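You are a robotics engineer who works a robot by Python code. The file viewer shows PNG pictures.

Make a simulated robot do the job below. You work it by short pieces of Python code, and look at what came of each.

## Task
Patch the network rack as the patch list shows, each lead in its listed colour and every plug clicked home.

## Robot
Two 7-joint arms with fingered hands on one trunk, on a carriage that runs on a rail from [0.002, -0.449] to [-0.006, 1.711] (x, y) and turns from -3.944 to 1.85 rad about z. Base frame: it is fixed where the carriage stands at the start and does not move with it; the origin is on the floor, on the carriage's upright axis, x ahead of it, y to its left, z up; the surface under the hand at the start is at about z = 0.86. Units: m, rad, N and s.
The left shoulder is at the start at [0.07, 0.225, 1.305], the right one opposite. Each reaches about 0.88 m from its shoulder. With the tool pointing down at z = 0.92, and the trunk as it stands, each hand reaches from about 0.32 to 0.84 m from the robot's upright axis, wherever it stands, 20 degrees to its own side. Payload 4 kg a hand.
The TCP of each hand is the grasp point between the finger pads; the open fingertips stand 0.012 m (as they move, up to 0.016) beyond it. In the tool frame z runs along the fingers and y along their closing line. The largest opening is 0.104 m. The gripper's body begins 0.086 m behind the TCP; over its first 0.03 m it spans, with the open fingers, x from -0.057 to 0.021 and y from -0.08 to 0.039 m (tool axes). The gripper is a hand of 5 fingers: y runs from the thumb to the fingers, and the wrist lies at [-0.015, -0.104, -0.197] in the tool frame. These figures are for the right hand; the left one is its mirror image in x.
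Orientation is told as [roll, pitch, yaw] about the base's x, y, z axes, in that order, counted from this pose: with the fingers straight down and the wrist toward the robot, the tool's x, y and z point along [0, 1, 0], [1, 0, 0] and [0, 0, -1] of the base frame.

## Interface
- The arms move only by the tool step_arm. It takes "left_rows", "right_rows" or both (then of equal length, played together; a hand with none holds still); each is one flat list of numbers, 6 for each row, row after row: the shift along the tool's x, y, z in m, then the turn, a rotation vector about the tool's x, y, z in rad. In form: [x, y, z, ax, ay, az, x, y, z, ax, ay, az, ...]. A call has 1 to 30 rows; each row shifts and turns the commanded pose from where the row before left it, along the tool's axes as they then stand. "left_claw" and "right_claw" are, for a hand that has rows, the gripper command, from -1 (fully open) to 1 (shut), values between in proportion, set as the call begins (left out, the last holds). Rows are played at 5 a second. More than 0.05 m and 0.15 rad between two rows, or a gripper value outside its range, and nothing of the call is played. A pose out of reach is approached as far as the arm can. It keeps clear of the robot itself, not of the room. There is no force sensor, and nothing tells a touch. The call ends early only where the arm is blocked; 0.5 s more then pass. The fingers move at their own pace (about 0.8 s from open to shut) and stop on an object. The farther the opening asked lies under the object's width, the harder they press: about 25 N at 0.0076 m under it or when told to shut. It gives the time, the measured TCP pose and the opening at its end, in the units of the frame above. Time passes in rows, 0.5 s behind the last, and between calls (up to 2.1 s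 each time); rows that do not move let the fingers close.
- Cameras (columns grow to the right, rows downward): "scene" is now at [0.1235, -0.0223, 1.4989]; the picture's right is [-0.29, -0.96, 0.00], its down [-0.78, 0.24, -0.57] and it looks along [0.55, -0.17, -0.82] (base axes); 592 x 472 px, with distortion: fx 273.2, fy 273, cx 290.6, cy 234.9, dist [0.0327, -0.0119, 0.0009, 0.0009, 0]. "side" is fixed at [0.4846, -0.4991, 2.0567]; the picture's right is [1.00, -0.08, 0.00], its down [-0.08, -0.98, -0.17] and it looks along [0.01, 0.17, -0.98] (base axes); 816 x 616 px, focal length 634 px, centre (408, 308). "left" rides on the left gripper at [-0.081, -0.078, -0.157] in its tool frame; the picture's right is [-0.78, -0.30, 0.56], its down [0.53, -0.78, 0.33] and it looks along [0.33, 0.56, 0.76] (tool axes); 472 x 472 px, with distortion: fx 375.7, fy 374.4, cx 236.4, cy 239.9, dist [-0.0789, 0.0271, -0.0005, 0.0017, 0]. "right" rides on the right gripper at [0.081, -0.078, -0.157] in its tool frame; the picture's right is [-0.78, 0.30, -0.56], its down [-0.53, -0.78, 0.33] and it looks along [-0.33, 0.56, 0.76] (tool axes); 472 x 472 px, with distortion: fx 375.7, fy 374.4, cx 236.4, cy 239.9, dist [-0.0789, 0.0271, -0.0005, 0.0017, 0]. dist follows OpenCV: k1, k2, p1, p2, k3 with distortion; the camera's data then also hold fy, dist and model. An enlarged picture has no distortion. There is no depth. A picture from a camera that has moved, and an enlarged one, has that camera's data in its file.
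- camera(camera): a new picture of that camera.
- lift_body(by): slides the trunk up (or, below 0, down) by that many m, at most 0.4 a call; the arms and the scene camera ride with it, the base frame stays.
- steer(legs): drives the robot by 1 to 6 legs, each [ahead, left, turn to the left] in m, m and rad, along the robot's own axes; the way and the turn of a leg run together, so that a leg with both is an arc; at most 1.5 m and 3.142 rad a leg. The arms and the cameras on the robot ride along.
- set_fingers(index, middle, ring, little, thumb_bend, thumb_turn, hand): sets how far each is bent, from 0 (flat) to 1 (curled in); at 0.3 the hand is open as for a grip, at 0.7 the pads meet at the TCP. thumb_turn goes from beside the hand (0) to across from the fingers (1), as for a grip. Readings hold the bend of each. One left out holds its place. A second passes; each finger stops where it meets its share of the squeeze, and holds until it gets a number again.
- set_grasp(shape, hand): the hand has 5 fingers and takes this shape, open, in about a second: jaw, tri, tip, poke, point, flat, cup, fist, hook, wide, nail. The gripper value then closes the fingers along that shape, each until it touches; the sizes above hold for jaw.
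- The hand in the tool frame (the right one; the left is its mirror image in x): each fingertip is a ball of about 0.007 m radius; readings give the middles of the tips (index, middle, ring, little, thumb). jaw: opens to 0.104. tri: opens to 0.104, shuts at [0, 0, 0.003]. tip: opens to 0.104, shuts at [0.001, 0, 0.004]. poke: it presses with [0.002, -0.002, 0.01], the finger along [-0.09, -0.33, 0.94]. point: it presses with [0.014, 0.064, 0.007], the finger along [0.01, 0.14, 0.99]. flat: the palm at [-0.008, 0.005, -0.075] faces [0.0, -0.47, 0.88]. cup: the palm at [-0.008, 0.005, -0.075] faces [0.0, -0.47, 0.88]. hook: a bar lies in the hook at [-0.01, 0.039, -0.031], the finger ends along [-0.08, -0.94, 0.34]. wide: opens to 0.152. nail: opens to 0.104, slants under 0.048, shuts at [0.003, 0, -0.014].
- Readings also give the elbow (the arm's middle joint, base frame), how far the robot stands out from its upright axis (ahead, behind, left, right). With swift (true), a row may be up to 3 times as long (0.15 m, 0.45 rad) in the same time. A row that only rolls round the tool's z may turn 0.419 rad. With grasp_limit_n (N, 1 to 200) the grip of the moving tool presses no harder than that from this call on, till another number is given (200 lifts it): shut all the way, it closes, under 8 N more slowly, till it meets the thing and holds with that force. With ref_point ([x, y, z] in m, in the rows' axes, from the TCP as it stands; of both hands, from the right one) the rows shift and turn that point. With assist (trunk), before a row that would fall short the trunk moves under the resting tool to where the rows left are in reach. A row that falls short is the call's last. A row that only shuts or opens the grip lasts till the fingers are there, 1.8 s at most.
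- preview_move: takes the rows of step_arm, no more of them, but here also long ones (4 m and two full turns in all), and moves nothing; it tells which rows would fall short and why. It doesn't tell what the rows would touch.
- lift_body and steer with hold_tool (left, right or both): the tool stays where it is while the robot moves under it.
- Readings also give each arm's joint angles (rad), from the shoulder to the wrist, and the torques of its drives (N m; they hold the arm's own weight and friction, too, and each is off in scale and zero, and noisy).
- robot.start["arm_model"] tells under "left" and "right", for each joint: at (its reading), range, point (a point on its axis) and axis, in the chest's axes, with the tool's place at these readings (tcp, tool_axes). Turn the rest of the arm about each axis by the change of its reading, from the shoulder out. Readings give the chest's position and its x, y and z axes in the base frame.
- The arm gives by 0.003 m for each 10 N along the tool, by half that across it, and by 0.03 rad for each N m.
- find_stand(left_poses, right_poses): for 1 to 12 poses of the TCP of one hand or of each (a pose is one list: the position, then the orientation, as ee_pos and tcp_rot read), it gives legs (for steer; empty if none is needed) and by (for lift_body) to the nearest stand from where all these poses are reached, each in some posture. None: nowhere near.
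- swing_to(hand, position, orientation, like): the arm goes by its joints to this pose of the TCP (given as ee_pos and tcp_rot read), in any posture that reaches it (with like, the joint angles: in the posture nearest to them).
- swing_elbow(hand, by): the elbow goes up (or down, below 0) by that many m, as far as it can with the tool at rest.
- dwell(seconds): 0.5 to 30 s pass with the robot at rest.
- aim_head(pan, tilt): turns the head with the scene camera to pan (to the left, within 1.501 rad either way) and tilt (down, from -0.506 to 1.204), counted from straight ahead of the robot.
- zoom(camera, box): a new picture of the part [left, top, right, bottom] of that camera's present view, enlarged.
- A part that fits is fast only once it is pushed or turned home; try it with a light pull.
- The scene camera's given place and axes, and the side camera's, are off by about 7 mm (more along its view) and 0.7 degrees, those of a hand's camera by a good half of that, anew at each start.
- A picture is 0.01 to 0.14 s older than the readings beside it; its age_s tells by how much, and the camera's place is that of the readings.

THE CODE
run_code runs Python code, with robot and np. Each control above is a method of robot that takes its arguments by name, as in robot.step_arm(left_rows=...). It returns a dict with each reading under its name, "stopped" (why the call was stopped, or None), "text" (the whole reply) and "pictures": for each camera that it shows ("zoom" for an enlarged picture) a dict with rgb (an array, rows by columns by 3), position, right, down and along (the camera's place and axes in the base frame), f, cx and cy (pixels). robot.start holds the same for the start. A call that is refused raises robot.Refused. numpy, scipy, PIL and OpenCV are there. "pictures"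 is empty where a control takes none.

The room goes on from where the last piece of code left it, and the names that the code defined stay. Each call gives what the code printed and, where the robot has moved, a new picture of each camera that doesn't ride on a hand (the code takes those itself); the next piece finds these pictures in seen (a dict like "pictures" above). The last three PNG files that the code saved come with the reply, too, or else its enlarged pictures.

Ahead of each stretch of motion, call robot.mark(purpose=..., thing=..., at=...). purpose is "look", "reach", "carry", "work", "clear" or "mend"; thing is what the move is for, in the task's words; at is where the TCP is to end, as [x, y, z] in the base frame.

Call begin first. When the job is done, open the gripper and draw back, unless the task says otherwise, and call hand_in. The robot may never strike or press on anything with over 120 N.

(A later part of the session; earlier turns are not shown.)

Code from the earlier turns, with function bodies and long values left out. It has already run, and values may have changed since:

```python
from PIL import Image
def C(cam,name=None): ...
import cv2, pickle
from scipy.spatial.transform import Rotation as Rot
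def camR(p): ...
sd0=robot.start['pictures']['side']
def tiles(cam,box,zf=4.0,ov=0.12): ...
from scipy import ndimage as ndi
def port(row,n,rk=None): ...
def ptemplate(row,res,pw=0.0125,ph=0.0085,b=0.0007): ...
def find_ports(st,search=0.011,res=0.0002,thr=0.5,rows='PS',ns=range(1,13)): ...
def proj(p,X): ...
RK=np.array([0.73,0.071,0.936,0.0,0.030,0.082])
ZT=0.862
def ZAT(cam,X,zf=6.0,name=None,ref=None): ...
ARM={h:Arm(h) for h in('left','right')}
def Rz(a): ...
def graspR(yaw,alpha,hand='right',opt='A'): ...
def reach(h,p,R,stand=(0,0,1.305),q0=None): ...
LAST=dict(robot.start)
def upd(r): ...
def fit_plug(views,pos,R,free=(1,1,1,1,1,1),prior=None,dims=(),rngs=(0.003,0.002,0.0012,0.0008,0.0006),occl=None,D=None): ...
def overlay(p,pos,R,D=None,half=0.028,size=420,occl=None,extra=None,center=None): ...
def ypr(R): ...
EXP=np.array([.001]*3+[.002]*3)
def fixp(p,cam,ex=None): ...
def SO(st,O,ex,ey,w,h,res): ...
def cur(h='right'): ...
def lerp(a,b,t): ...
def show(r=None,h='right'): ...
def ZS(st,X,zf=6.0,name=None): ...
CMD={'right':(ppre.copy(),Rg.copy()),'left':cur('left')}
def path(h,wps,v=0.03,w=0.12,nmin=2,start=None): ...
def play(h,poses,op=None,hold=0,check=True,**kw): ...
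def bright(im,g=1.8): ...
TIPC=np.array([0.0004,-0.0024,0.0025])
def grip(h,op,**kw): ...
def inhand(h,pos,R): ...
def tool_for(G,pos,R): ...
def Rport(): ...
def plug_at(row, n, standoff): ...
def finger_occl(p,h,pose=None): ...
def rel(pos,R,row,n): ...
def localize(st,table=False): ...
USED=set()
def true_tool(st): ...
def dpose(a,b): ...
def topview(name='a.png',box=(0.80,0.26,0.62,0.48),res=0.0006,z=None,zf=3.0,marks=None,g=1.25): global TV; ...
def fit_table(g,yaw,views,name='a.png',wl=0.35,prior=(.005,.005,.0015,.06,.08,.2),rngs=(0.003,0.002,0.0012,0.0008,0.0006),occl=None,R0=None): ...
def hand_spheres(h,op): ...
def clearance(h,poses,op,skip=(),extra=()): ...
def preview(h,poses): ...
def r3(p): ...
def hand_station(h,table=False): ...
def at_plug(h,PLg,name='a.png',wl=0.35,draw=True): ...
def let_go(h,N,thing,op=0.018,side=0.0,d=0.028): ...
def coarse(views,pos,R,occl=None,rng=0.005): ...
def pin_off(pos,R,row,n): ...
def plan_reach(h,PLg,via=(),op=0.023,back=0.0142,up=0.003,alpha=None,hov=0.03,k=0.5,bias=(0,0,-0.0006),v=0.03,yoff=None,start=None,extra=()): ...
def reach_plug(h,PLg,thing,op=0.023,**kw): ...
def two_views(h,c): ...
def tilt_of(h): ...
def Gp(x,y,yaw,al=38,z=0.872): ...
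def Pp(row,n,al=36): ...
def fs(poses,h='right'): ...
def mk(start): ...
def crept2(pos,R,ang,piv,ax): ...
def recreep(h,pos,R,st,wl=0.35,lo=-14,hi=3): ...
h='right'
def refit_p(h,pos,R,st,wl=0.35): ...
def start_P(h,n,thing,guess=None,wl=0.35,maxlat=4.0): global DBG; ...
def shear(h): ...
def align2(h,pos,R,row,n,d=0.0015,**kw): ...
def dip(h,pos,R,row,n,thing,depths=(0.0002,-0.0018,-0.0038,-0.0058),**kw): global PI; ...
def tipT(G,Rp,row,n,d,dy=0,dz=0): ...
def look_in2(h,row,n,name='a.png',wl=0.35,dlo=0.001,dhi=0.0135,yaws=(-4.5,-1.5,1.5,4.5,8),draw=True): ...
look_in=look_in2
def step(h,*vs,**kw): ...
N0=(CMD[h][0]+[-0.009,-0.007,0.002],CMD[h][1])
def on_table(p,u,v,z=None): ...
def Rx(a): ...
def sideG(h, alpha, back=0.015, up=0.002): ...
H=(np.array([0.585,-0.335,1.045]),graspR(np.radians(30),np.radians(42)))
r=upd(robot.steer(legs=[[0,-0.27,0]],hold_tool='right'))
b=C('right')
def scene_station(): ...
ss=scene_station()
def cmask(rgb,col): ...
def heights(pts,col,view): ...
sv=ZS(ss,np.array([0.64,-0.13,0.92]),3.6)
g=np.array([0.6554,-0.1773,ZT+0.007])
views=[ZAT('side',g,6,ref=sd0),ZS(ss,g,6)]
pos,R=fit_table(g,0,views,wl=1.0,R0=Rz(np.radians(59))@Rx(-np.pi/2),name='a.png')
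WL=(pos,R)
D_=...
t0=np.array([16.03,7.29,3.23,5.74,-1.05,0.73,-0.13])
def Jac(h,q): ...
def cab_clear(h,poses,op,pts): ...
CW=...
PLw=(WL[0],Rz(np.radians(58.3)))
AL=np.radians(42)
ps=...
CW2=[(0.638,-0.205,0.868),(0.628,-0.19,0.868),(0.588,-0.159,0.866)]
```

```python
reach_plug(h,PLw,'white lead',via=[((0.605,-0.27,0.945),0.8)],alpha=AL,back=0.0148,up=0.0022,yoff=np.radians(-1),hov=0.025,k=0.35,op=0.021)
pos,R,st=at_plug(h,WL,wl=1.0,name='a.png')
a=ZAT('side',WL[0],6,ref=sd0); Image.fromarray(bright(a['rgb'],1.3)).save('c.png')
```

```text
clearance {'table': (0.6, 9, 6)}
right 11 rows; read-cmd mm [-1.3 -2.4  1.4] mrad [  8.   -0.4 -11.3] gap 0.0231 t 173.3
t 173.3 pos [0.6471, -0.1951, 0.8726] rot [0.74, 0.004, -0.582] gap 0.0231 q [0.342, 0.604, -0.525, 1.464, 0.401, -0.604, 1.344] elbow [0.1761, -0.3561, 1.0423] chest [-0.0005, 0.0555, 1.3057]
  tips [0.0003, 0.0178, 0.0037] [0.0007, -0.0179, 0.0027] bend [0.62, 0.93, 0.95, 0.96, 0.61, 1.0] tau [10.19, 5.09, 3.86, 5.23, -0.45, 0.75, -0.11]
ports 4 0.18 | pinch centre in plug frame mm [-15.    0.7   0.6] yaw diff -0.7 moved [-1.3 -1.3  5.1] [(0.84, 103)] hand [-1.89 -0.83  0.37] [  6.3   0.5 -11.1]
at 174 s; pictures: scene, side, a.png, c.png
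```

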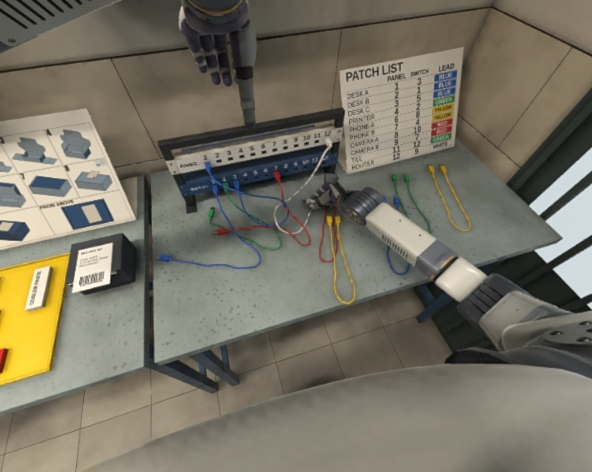

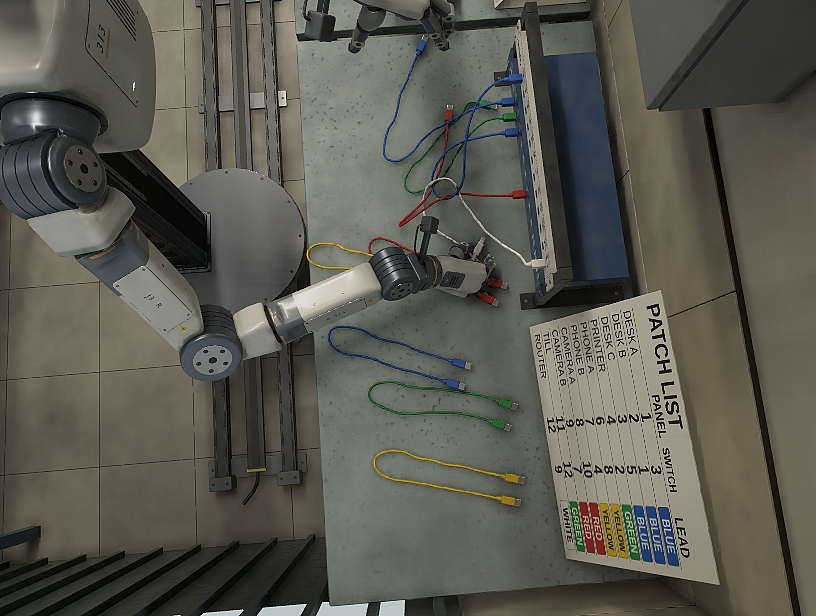

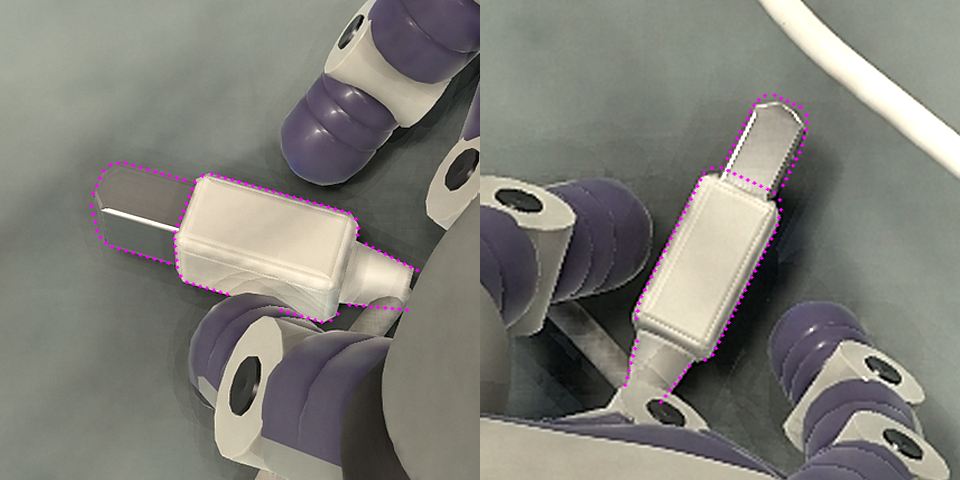

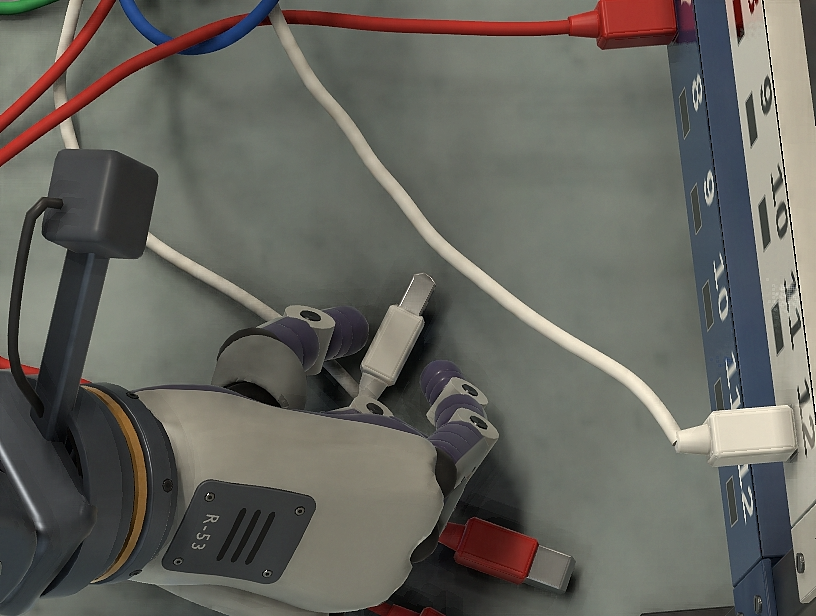

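```python
def firm2(h,N=16):
    t0=LAST['clock']; grip(h,0.0,grasp_limit_n=N)
    if LAST['clock']-t0<1.15: upd(robot.dwell(seconds=0.5))
    show(h=h); t=LAST[h+'_fingertips']; sep=t[0][1]-t[4][1]; print('sep',round(sep*1e3,1),'shear',round(shear(h),1)); return sep
def held(h,R0,wl=0.35,back=0.015,name='a.png'):
    st=hand_station(h); T=true_tool(st); m=np.array([1 if h=='right' else -1,1,1]); cen=T[0]+T[1]@(TIPC*m)
    g=cen+R0@[back,0,0]; g[2]-=0.0028
    vw=[ZS(st,g+R0@[-0.006,0,0],3.0),ZAT('side',g+R0@[-0.006,0,0],6,ref=sd0)]
    for p in vw: p['wl']=wl
    oc=[finger_occl(p,h,T) for p in vw]; g=coarse(vw,g,R0,occl=oc)
    pos,R,D,info,sd=fit_plug(vw,g,R0,occl=oc,prior=(.003,.003,.003,.1,.1,.1),rngs=(0.002,0.0015,0.0012,0.0008,0.0006))
    print('held',pos,np.round(np.degrees(ypr(R)),1),info,'pinch',np.round(R.T@(cen-pos)*1e3,1),'hand',dpose(T,CMD[h])[0],'ports',len(st['ports']))
    Image.fromarray(np.hstack([overlay(p,pos,R,size=480,half=0.032,occl=o) for p,o in zip(vw,oc)])).save(name)
    return pos,R,(T[1].T@(pos-T[0]),T[1].T@R)
firm2(h,16)
pos,R,G=held(h,WL[1],wl=1.0)
Gs=sideG(h,AL,back=0.016,up=0.0022); print(G[0],Gs[0],np.degrees(Rot.from_matrix(Gs[1].T@G[1]).as_rotvec()))
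```

```text
right 1 rows; read-cmd mm [-1.5 -2.6 -0.2] mrad [  6.3   0.6 -13.3] gap 0.016 t 174.4
t 175.0 pos [0.6469, -0.1952, 0.871] rot [0.738, 0.004, -0.584] gap 0.0157 q [0.34, 0.602, -0.524, 1.464, 0.396, -0.606, 1.346] elbow [0.1761, -0.3545, 1.0413] chest [-0.0005, 0.0555, 1.3056]
  tips [0.0012, 0.0109, 0.0029] [0.001, -0.012, 0.0033] bend [0.67, 1.0, 1.0, 1.0, 0.65, 1.0] tau [11.51, 5.59, 4.03, 6.01, -0.43, 0.82, -0.11]
sep 22.9 shear 0.5
held [ 0.6558 -0.18    0.8699] [ 57.9  -4.6 -91.1] [(0.7, 77), (0.72, 80)] pinch [-14.7  -0.4   3.2] hand [-2.16 -0.92 -0.5 ] ports 4
[0.0118 0.0005 0.0118] [ 0.0108 -0.0004  0.0148] [-1.2705 -1.3294 -4.4236]
at 175 s; pictures: scene, side, a.png
```

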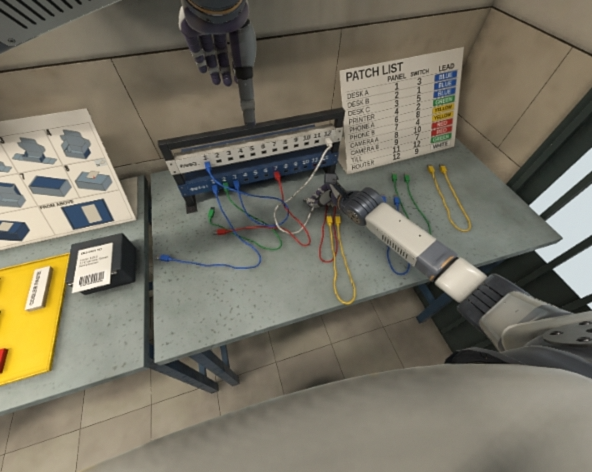

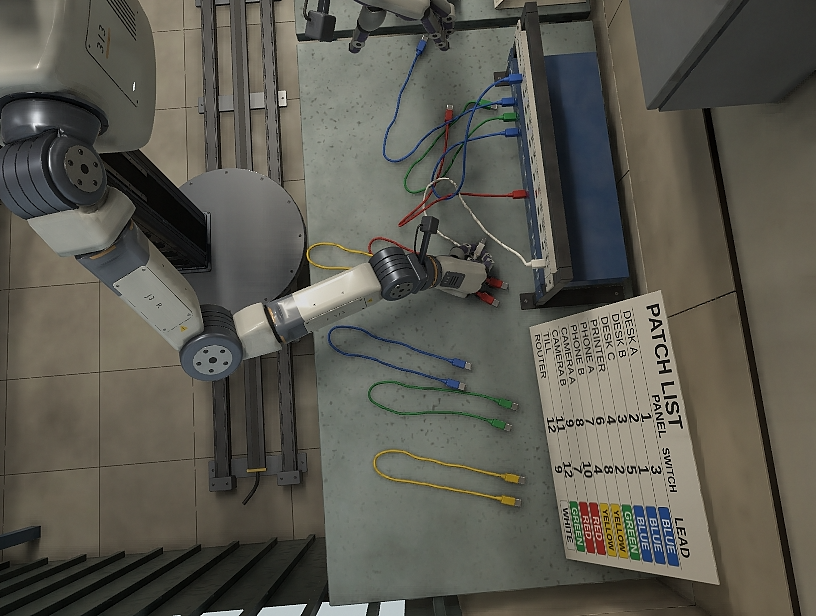

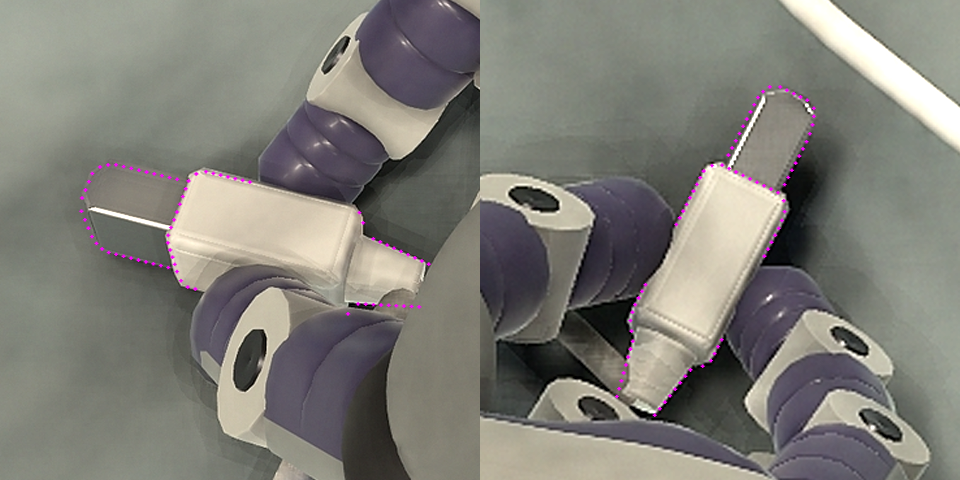

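```python
def carry_plan(h,G,row,n,via,standoff=0.006,v=0.027,w=0.13,off=(0,0,-0.0006)):
    T=tool_for(G,*plug_at(row,n,standoff)); T=(T[0]+off,T[1]); a=CMD[h]; m=np.array([1 if h=='right' else -1,1,1])
    wps=[]
    for p,t in via:
        Q=lerp(a,T,t)[1]; wps.append((np.array(p)-Q@(TIPC*m),Q))
    return path(h,wps+[T],v=v,w=w)
RM=[(np.array([0.686,-0.263,ZT+0.006]),Rz(np.radians(-24))),(np.array([0.665,-0.293,ZT+0.006]),Rz(np.radians(-36)))]
ps=carry_plan(h,G,'S',9,[((0.643,-0.19,0.892),0.12),((0.648,-0.182,0.908),0.6),((0.672,-0.172,0.914),0.95)])
print(len(ps),clearance(h,ps[1:],0.008,extra=RM)); print(cab_clear(h,ps,0.008,CW)); preview(h,ps)
T=tool_for(G,*plug_at('S',9,-0.0129)); print(clearance(h,[T],0.008,extra=RM),cab_clear(h,[T],0.008,CW)); print(np.round(T[1],2))
q,e,m,P=reach(h,*T,stand=(0.056,-0.01,1.305),q0=np.array([0.55,0.25,-0.05,1.1,1.0,-1.1,2.1])); J=Jac(h,q)
print(np.round(q,2),np.round(0.9*J[:3]@J[:3].T,3))
J=Jac(h,D_[3][0]); print(np.round(0.9*J[:3]@J[:3].T,3))
Image.new('RGB',(8,8)).save('n.png')
```

```text
19 {'table': (11.6, 14, 3)}
[(38, 5, 22), (39, 5, 17), (40, 4, 32), (38, 7, 39), (35, 7, 36), (32, 7, 33), (29, 7, 31), (26, 7, 28), (24, 7, 27), (21, 7, 25), (19, 7, 24), (17, 7, 23), (14, 7, 23), (12, 7, 23), (11, 7, 23), (10, 7, 23), (5, 8, 16), (-4, 9, 7), (-12, 9, 4)]
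19 rows: every row is in reach
{'switch': (5.0, 0, 6), 'sign': (11.3, 0, 23)} [(-7, 10, 8)]
[[ 0.79 -0.02  0.61]
 [-0.61  0.02  0.79]
 [-0.03 -1.    0.  ]]
[ 0.64  0.35 -0.18  0.92  1.25 -1.13  1.94] [[ 0.178 -0.041  0.288]
 [-0.041  0.544  0.012]
 [ 0.288  0.012  0.607]]
[[ 0.196  0.221  0.185]
 [ 0.221  0.533 -0.104]
 [ 0.185 -0.104  0.623]]
at 175 s; pictures: scene, side, n.png
```

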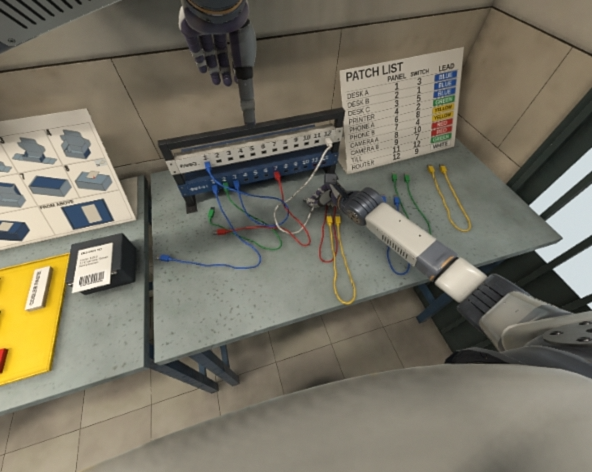

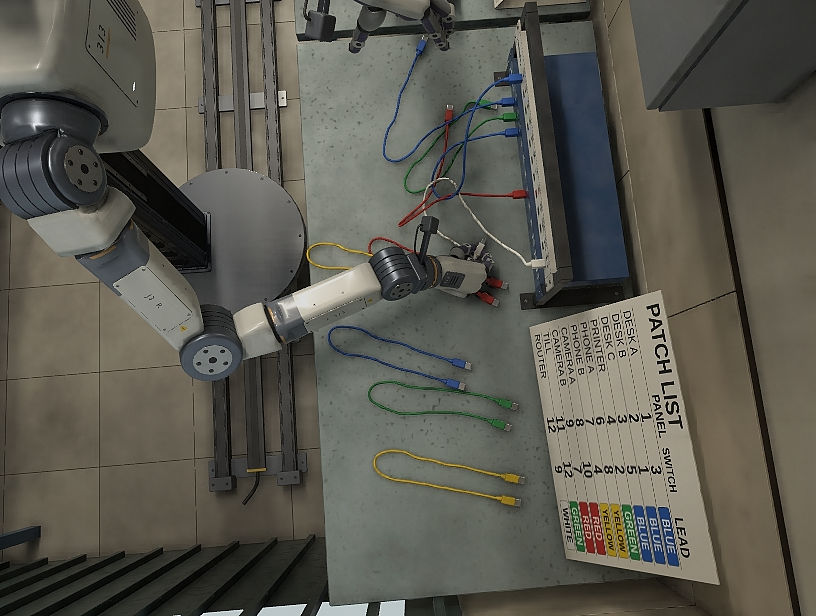

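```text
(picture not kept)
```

```python
def look_port2(h,row,n,G,name='a.png',wl=0.35,angs=(4,0,-5,-10,-16),draw=True,prior=(.003,.003,.003,.15,.15,.15)):
    guess=(CMD[h][0]+CMD[h][1]@G[0],CMD[h][1]@G[1]); c=guess[0]+guess[1]@[-0.003,0,0]; vw,st=two_views(h,c)
    for p in vw: p['wl']=wl
    T=true_tool(st); oc=[finger_occl(p,h,T) for p in vw]; m=np.array([1 if h=='right' else -1,1,1]); piv=T[0]+T[1]@(TIPC*m); ax=-T[1][:,1]
    g0=(T[0]+T[1]@G[0],T[1]@G[1]); best=None
    for a in angs:
        p0,R0=crept2(*g0,np.radians(a),piv,ax); g=coarse(vw,p0,R0,occl=oc)
        pos,R,D,info,sd=fit_plug(vw,g,R0,occl=oc,prior=prior,rngs=(0.002,0.0015,0.0012,0.0008,0.0006)); sc=sum(a for a,b in info)
        if best is None or sc>best[0]: best=(sc,pos,R,info)
    sc,pos,R,info=best; st['q']=min(a for a,b in info); st['T']=T; st['views']=vw
    print(f'{row}{n}: ports',len(st['ports']),'rms',st['rms'],'| tip mm, ypr deg',*rel(pos,R,row,n),info,'hand',dpose(T,CMD[h])[0],'pinch',np.round(R.T@(piv-pos)*1e3,1),'shear',round(shear(h),1))
    if draw: Image.fromarray(np.hstack([overlay(p,pos,R,size=480,half=0.032,center=c,extra=[port(row,n)],occl=o) for p,o in zip(vw,oc)])).save(name)
    return pos,R,st
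robot.mark(purpose='carry',thing='white lead',at=r3(ps[-1][0])); play(h,ps); show(h=h); FREE=dict(LAST)
pos,R,st=look_port2(h,'S',9,G,wl=1.0)
b=C('right'); Image.fromarray(bright(b['rgb'],1.25)).resize((944,944),Image.BICUBIC).save('b.png')
a=ZAT('side',np.array([0.67,-0.22,0.95]),3.5,ref=sd0); Image.fromarray(bright(a['rgb'],1.3)).save('c.png')
```

```text
right 19 rows; read-cmd mm [-1.2 -1.5  0.4] mrad [ 4.2 -3.4 -6.2] gap 0.0156 t 179.2
t 179.2 pos [0.7013, -0.1724, 0.9306] rot [-1.806, 1.538, 2.247] gap 0.0156 q [0.562, 0.393, -0.19, 1.049, 1.271, -1.115, 1.998] elbow [0.2505, -0.2967, 1.0474] chest [-0.0005, 0.0571, 1.305]
  tips [0.0013, 0.0124, 0.0027] [0.001, -0.012, 0.0033] bend [0.67, 1.0, 1.0, 1.0, 0.65, 1.0] tau [15.27, 4.46, 2.04, 7.16, 0.49, 0.44, -0.02]
S9: ports 0 rms None | tip mm, ypr deg [-6.6  -0.   -1.82] [-2.2 -1.3  5. ] [(0.8, 80), (0.82, 73)] hand [-1.63 -2.11 -0.42] pinch [-15.5  -3.3   5. ] shear 0.7
at 179 s; pictures: scene, side, a.png, b.png, c.png
```

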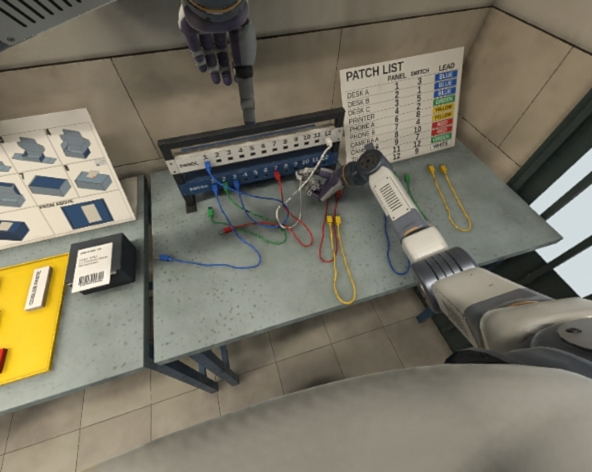

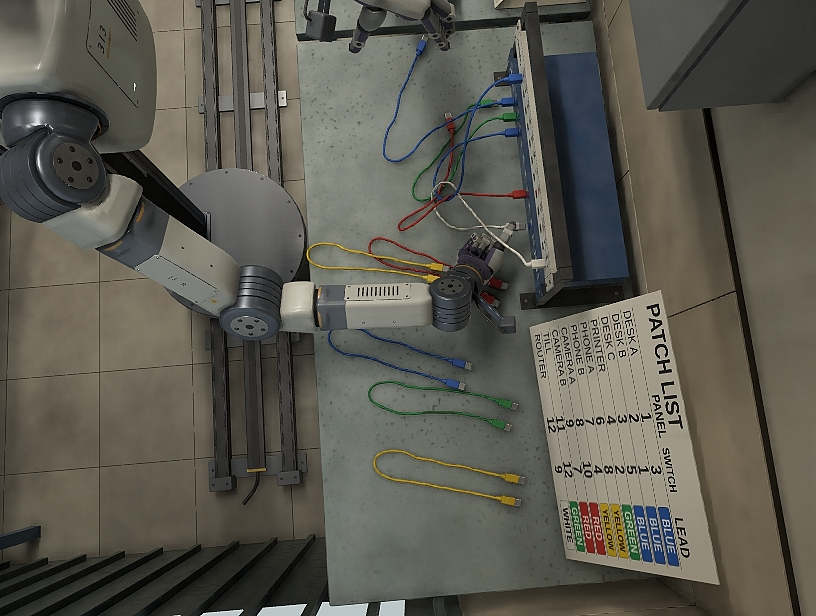

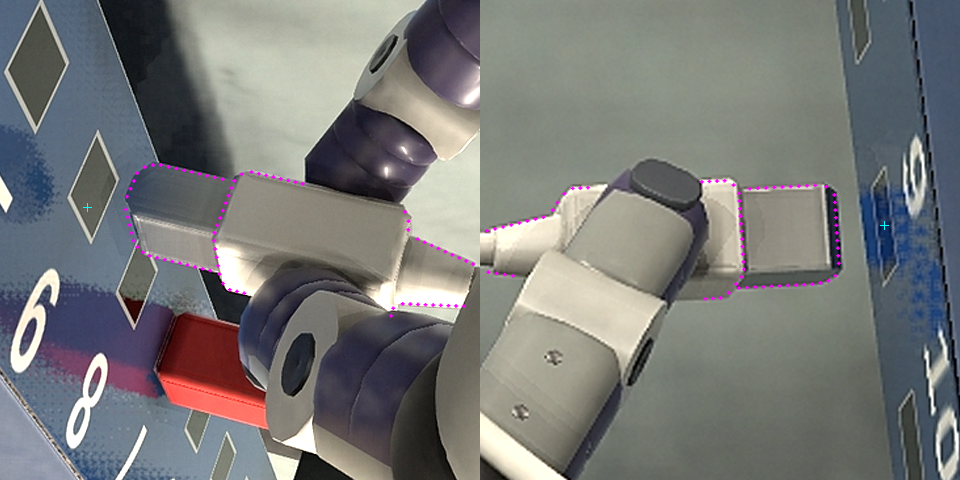

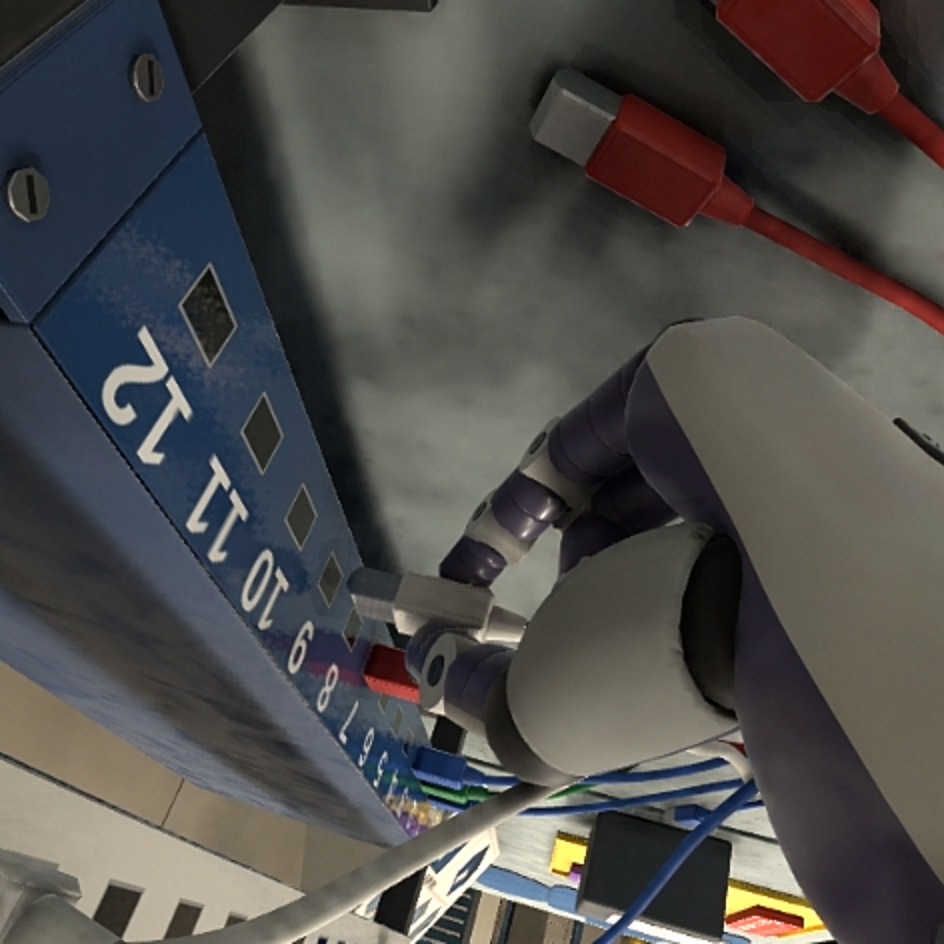

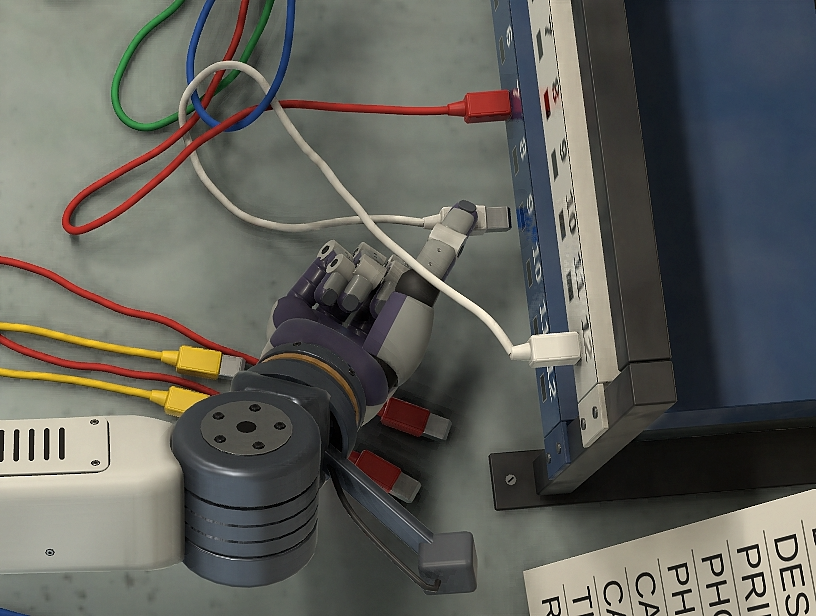

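```python
Image.new('RGB',(8,8)).save('n.png')
```

```text
at 179 s; pictures: n.png
```

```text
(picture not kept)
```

```python
print(EXP)
v=np.array([-np.sin(RK[3]),np.cos(RK[3]),0]); ex=-v; ey=np.array([0,0,-1.])
st['tiles']=tiles(h,[70,110,200,330],3)
im=SO(st,port('S',8)+v*0.015+[0,0,0.018],ex,ey,0.155,0.036,0.00015)
for n in range(8,13):
    cv2.drawMarker(im,(int((0.015+(n-8)*RK[4])/0.00015),int(0.018/0.00015)),(0,255,255),cv2.MARKER_CROSS,10,1)
T_=ptemplate('S',0.00015); T_=(255*(T_-T_.min())/(T_.max()-T_.min())).astype(np.uint8); im=bright(im,1.5); im[:T_.shape[0],:T_.shape[1]]=T_[...,None]
Image.fromarray(im).save('a.png')
print(find_ports(st,search=0.006,thr=0.2,rows='S',ns=range(8,13)))
```

```text
[0.001 0.001 0.001 0.002 0.002 0.002]
{('S', 9): (array([-0.1902,  0.1342]), np.float32(0.680923), array([ 0.    , -0.0006, -0.0028])), ('S', 10): (array([-0.229 ,  0.0509]), np.float32(0.6803806), array([ 0.    , -0.0009, -0.0028])), ('S', 11): (array([-0.2813, -0.0614]), np.float32(0.70015186), array([ 0.    , -0.0012, -0.0028])), ('S', 12): (array([-0.3555, -0.2204]), np.float32(0.7004484), array([ 0.    , -0.0015, -0.0027]))}
at 179 s; pictures: a.png
```

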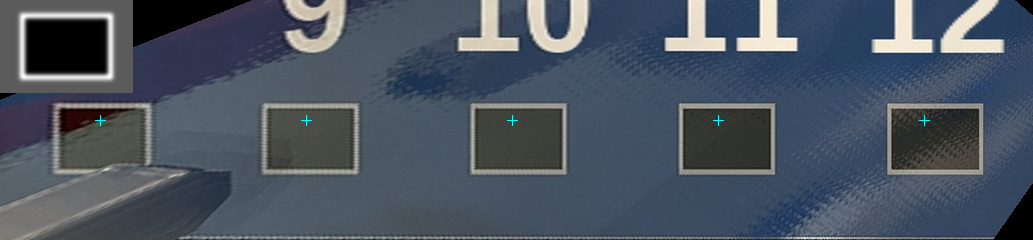

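```python
def hand_station(h,table=False):
    full=C(h); st=dict(cam=h,tiles=[full],full=full)
    cand=[(r_,k) for r_ in 'PS' for k in range(1,13) if (r_,k) not in USED]
    q=fixp(full,h); Xp=np.array([port(*a) for a in cand]); cc=(Xp-q['position'])@camR(q)
    uv=proj(q,Xp); ok=(uv>8).all(1)&(uv<464).all(1)&(cc[:,2]>0.03)&(np.abs(cc[:,:2]/cc[:,2:])<0.8).all(1)&(cc[:,2]<0.3)
    st['ports']={}; st['rms']=None
    if ok.sum()>=2:
        st['tiles']=tiles(h,[uv[ok,0].min()-25,uv[ok,1].min()-25,uv[ok,0].max()+25,uv[ok,1].max()+25],2.3)
        for srch in(0.008,0.002):
            al={k:v for k,v in find_ports(st,search=srch,thr=0.58).items() if k not in USED}
            pt={k:v for k,v in al.items() if v[1]>=0.72}
            if len(pt)<3: pt=al
            if len(pt)>=2: st['ports']=pt; st['rms']=round(localize(st),2)
    return st
pos,R,st=look_port2(h,'S',9,G,wl=1.0); print(st['ports'].keys(),st['ex'])
```

```text
S9: ports 3 rms 0.26 | tip mm, ypr deg [-7.15 -1.01  1.56] [-2.2 -1.2  5.2] [(0.85, 79), (0.93, 69)] hand [-1.04 -0.03  1.71] pinch [-14.5  -0.2   3.4] shear 0.7
dict_keys([('S', 9), ('S', 10), ('S', 11)]) [ 0.0005  0.002   0.002   0.0006 -0.0007  0.0001]
at 179 s; pictures: a.png
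```

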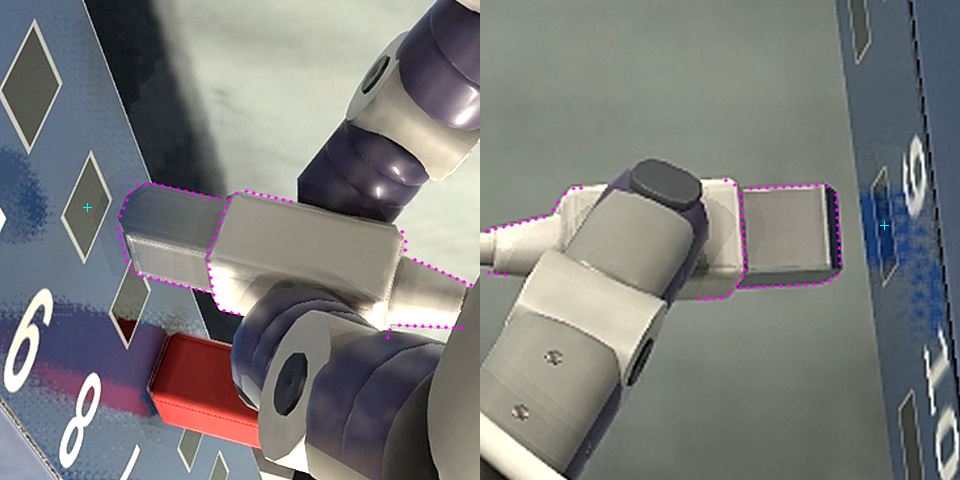

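```python
def align3(h,pos,R,st,row,n,d=0.0015,dy=0,dz=0,ang=(0,0,0),**kw):
    G=inhand(h,pos,R); T0=st['T']; Gt=(T0[1].T@(pos-T0[0]),T0[1].T@R); Rp=Rport()@Rot.from_euler('ZYX',np.radians(ang)).as_matrix()
    d0=max(-rel(pos,R,row,n)[0][0]*1e-3,d+0.002)
    ps=[tipT(G,Rp,row,n,x,dy,dz) for x in (d0-0.0003,(d0+d)/2,d)]
    play(h,ps,check=False)
    return look_port2(h,row,n,Gt,angs=(0,-5),**kw)
def slide_in(h,pos,R,row,n,thing,prof,k=0.7,**kw):
    # prof: list of (depth,dy,dz) in mm, relative to the lined-up pose
    t,a=rel(pos,R,row,n); robot.mark(purpose='work',thing=thing,at=r3(CMD[h][0]+[0.0129-t[0]*1e-3,0,0]))
    step(h,*[(d-t[0],dy-k*t[1],dz-k*t[2]) for d,dy,dz in prof])
    return look_in(h,row,n,**kw)
pos,R,st=align3(h,pos,R,st,'S',9,wl=1.0,name='a.png')
t,a=rel(pos,R,'S',9)
if abs(t[1])<0.9 and abs(t[2])<1.1 and abs(a[0])<3 and abs(a[1])<3.5 and abs(a[2])<4:
    pos,R,st=slide_in(h,pos,R,'S',9,'white lead',[(0.3,0,0),(2.3,0,0.1),(4.5,0,0.7),(7,0,1.5)],wl=1.0,name='b.png',dhi=0.009); show(h=h)
```

```text
right 3 rows; read-cmd mm [-2.2 -2.7 -1.1] mrad [ 2.3  3.2 -5.5] gap 0.0156 t 180.3
S9: ports 4 rms 1.1 | tip mm, ypr deg [-2.4  -0.99 -1.58] [ 0.1  0.4 -0.1] [(0.8, 79), (0.94, 66)] hand [-1.51 -0.29 -0.01] pinch [-14.1   0.4   3. ] shear 0.7
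at 180 s; pictures: scene, side, a.png
```

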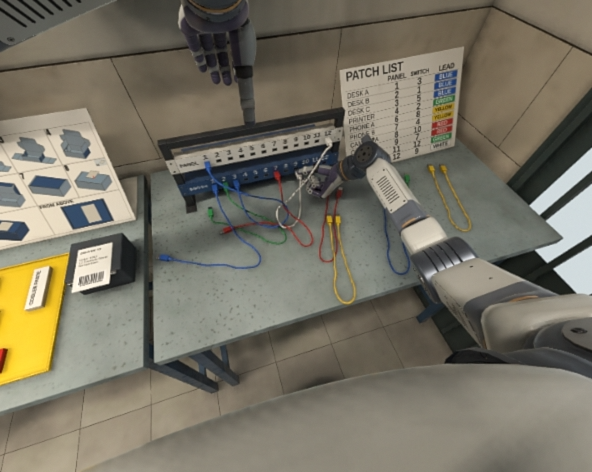

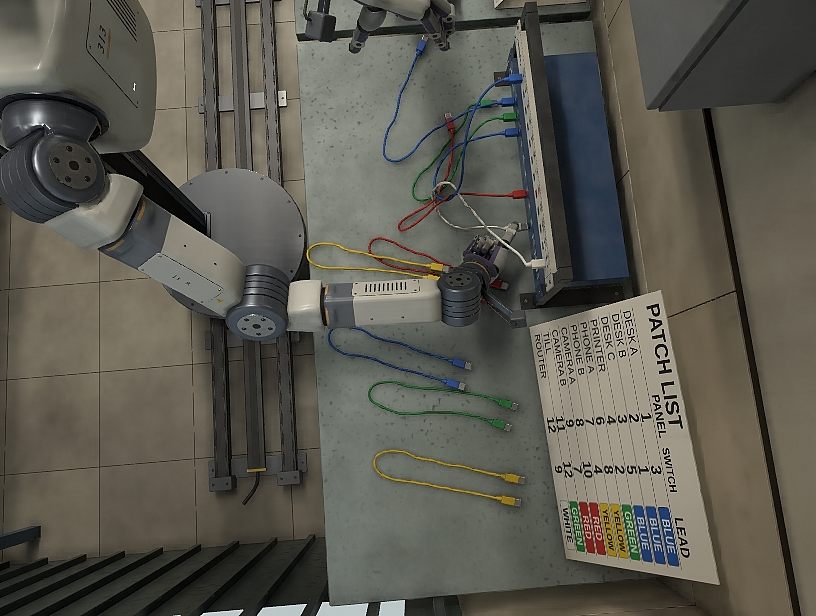

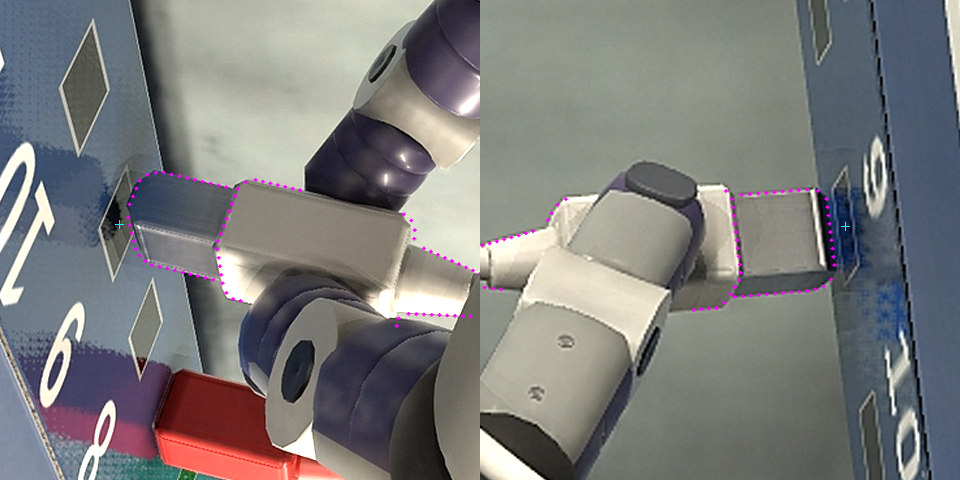

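```python
def fine(h,pos,R,st,row,n,d=0.8,by=0,bz=0,**kw):
    t,a=rel(pos,R,row,n); T0=st['T']; Gt=(T0[1].T@(pos-T0[0]),T0[1].T@R); dx=max(-t[0]-d,0)
    step(h,(dx*0.4,by-t[1],bz-t[2]),(dx,by-t[1],bz-t[2]))
    return look_port2(h,row,n,Gt,angs=(0,-4),**kw)
pos,R,st=fine(h,pos,R,st,'S',9,wl=1.0,name='a.png')
t,a=rel(pos,R,'S',9)
if abs(t[1])<0.9 and abs(t[2])<1.1 and abs(a[0])<3 and abs(a[1])<3.5 and abs(a[2])<4:
    pos,R,st=slide_in(h,pos,R,'S',9,'white lead',[(0.5,0,0),(2.5,0,0.1),(4.7,0,0.7),(7,0,1.5)],wl=1.0,name='b.png',dhi=0.009); show(h=h)
```

```text
right 2 rows; read-cmd mm [-1.2 -2.2  0.1] mrad [ 1.9  2.7 -4.5] gap 0.0156 t 180.8
S9: ports 3 rms 0.28 | tip mm, ypr deg [-1.36 -0.22  0.91] [-0.   0.3 -0.2] [(0.85, 79), (0.95, 66)] hand [-2.01 -0.31  0.78] pinch [-14.    0.6   2.9] shear 0.7
right 4 rows; read-cmd mm [-3.8 -3.6 -1.4] mrad [ 3.5  4.8 -5.6] gap 0.0143 t 182.1
S9 in: tip,ypr [4.14 0.02 0.09] [0.4 0.9 0.1] [(0.84, 57), (0.94, 50)] pin [-0.2  0.5] ports 3 hand [-3.5  -1.29  0.68] force [7.7 0.9 1.2] index u,w [-12.4 -10.5] thumb u,w [-13.6  11.8] shear 2.8
t 182.1 pos [0.7144, -0.1734, 0.9304] rot [-0.026, 1.487, -2.22] gap 0.0143 q [0.656, 0.391, -0.25, 0.97, 1.203, -1.157, 2.0] elbow [0.2756, -0.2958, 1.0646] chest [-0.0014, 0.0567, 1.3047]
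  tips [0.0013, 0.0124, 0.0027] [0.0002, -0.0098, 0.0008] bend [0.67, 1.0, 1.0, 1.0, 0.66, 1.0] tau [19.15, 3.71, 3.5, 7.86, 0.77, 1.44, 0.0]
at 182 s; pictures: scene, side, a.png, b.png
```

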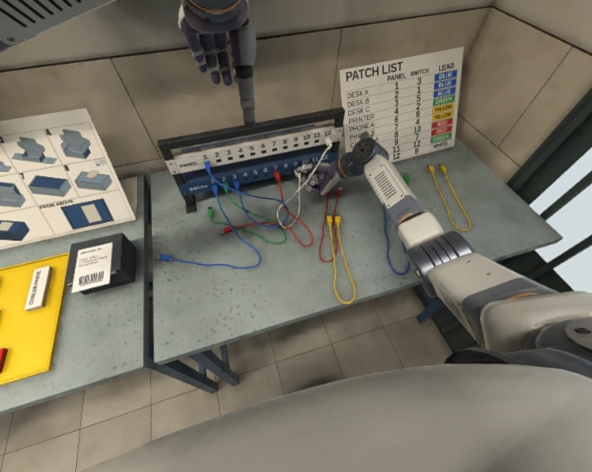

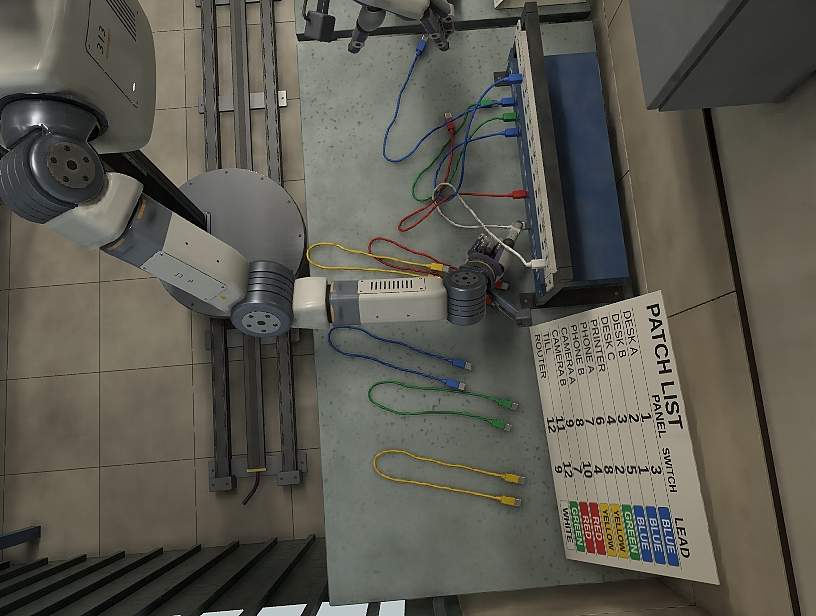

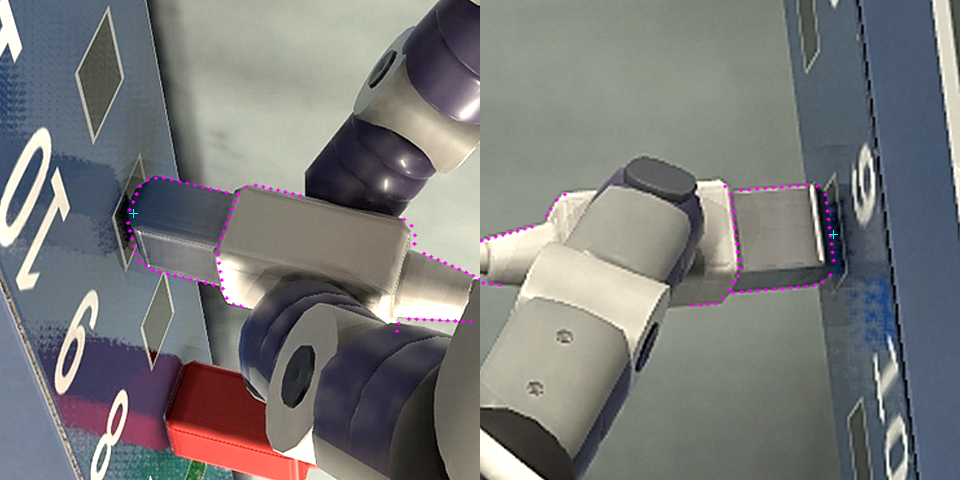

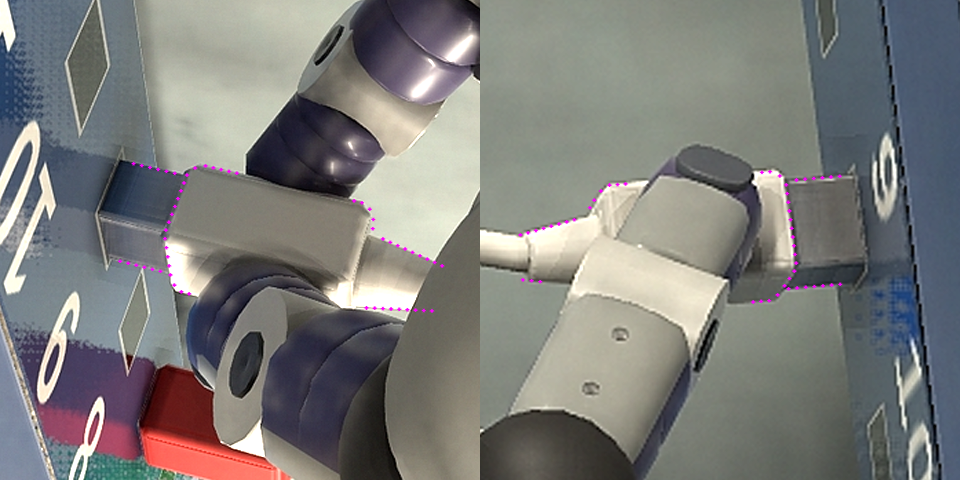

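```python
step(h,(2.3,0.2,0.1),(4.6,0.4,0.4),(7,0.5,0.7),grasp_limit_n=22)
pos,R,st=look_in(h,'S',9,wl=1.0,name='a.png',dlo=0.004)
t,a=rel(pos,R,'S',9); pin=pin_off(pos,R,'S',9)*1e3
if st['q']>0.6 and 0.006<st['depth']<0.0125 and abs(a[0])<2.5 and abs(a[1])<2.5:
    cy,cz=-pin[1],-pin[2]
    step(h,(2.5,cy+0.3,cz+0.7),(5,cy+0.5,cz+1.2),(7,cy+0.6,cz+1.5),(8.3,cy+0.6,cz+1.5))
    pos,R,st=look_in(h,'S',9,wl=1.0,name='b.png',dlo=0.006); show(h=h)
```

```text
right 3 rows; read-cmd mm [-7.1 -4.6 -1.2] mrad [ 0.8 11.1 -5.8] gap 0.0124 t 183.1
S9 in: tip,ypr [7.53 0.1  0.05] [ 2.6 -0.9  0.2] [(0.85, 52), (0.9, 41)] pin [-1.1 -0.4] ports 3 hand [-6.64 -2.08 -0.45] force [15.4  2.3  0.7] index u,w [-12.4 -10.1] thumb u,w [-14.   12.2] shear 6.9
at 183 s; pictures: scene, side, a.png
```

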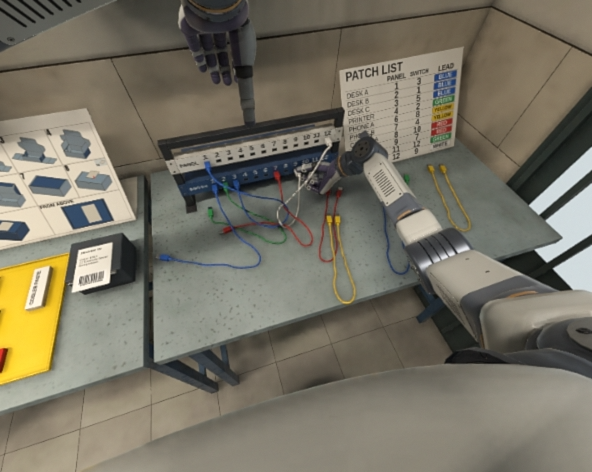

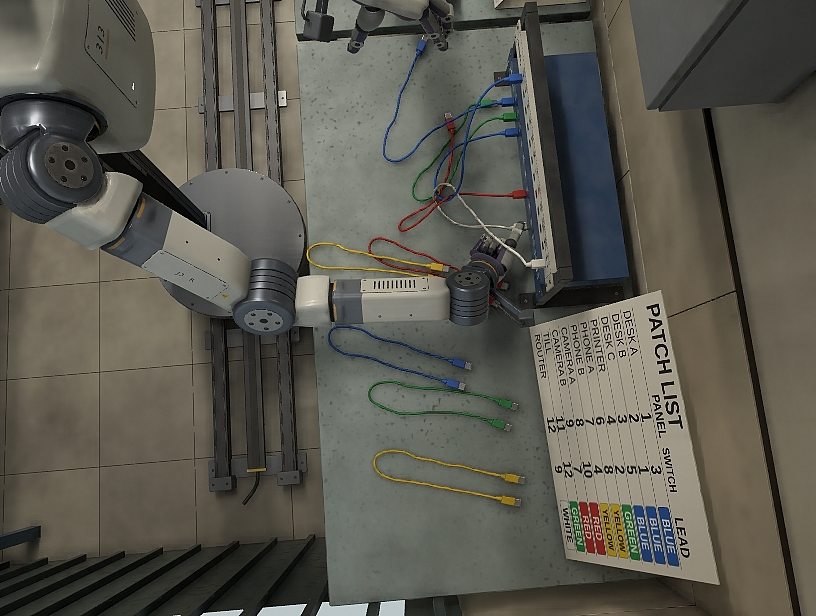

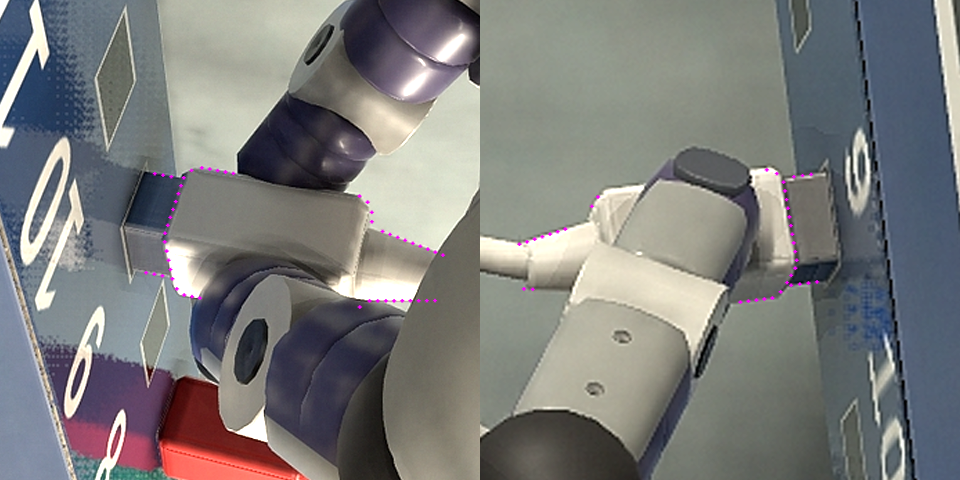

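```python
step(h,(0,1.8,0.5),(2.5,2.5,1.1),(5,3.0,1.6),(7,3.2,1.9),(8.5,3.2,1.9))
pos,R,st=look_in(h,'S',9,wl=1.0,name='b.png',dlo=0.006); show(h=h)
```

```text
right 5 rows; read-cmd mm [-9.7 -5.6 -3.6] mrad [-1.6 14.5 -1.9] gap 0.0124 t 184.3
S9 in: tip,ypr [12.63  0.03  0.07] [-0.5  0.9 -0.7] [(0.32, 37), (0.82, 38)] pin [0.3 0.5] ports 0 hand [-7.88 -5.32 -3.75] force [20.1  5.1  1.4] index u,w [ -9.9 -12.3] thumb u,w [-12.1   8.4] shear 7.5
t 184.3 pos [0.724, -0.1717, 0.9308] rot [-0.076, 1.477, -2.266] gap 0.0124 q [0.705, 0.37, -0.257, 0.892, 1.197, -1.157, 1.974] elbow [0.2878, -0.2891, 1.0754] chest [-0.004, 0.056, 1.3054]
  tips [0.0013, 0.0124, 0.0027] [-0.0014, -0.0082, 0.001] bend [0.66, 1.0, 1.0, 1.0, 0.66, 1.0] tau [24.35, 0.77, 3.84, 9.45, 1.4, 3.12, 0.05]
at 184 s; pictures: scene, side, b.png
```

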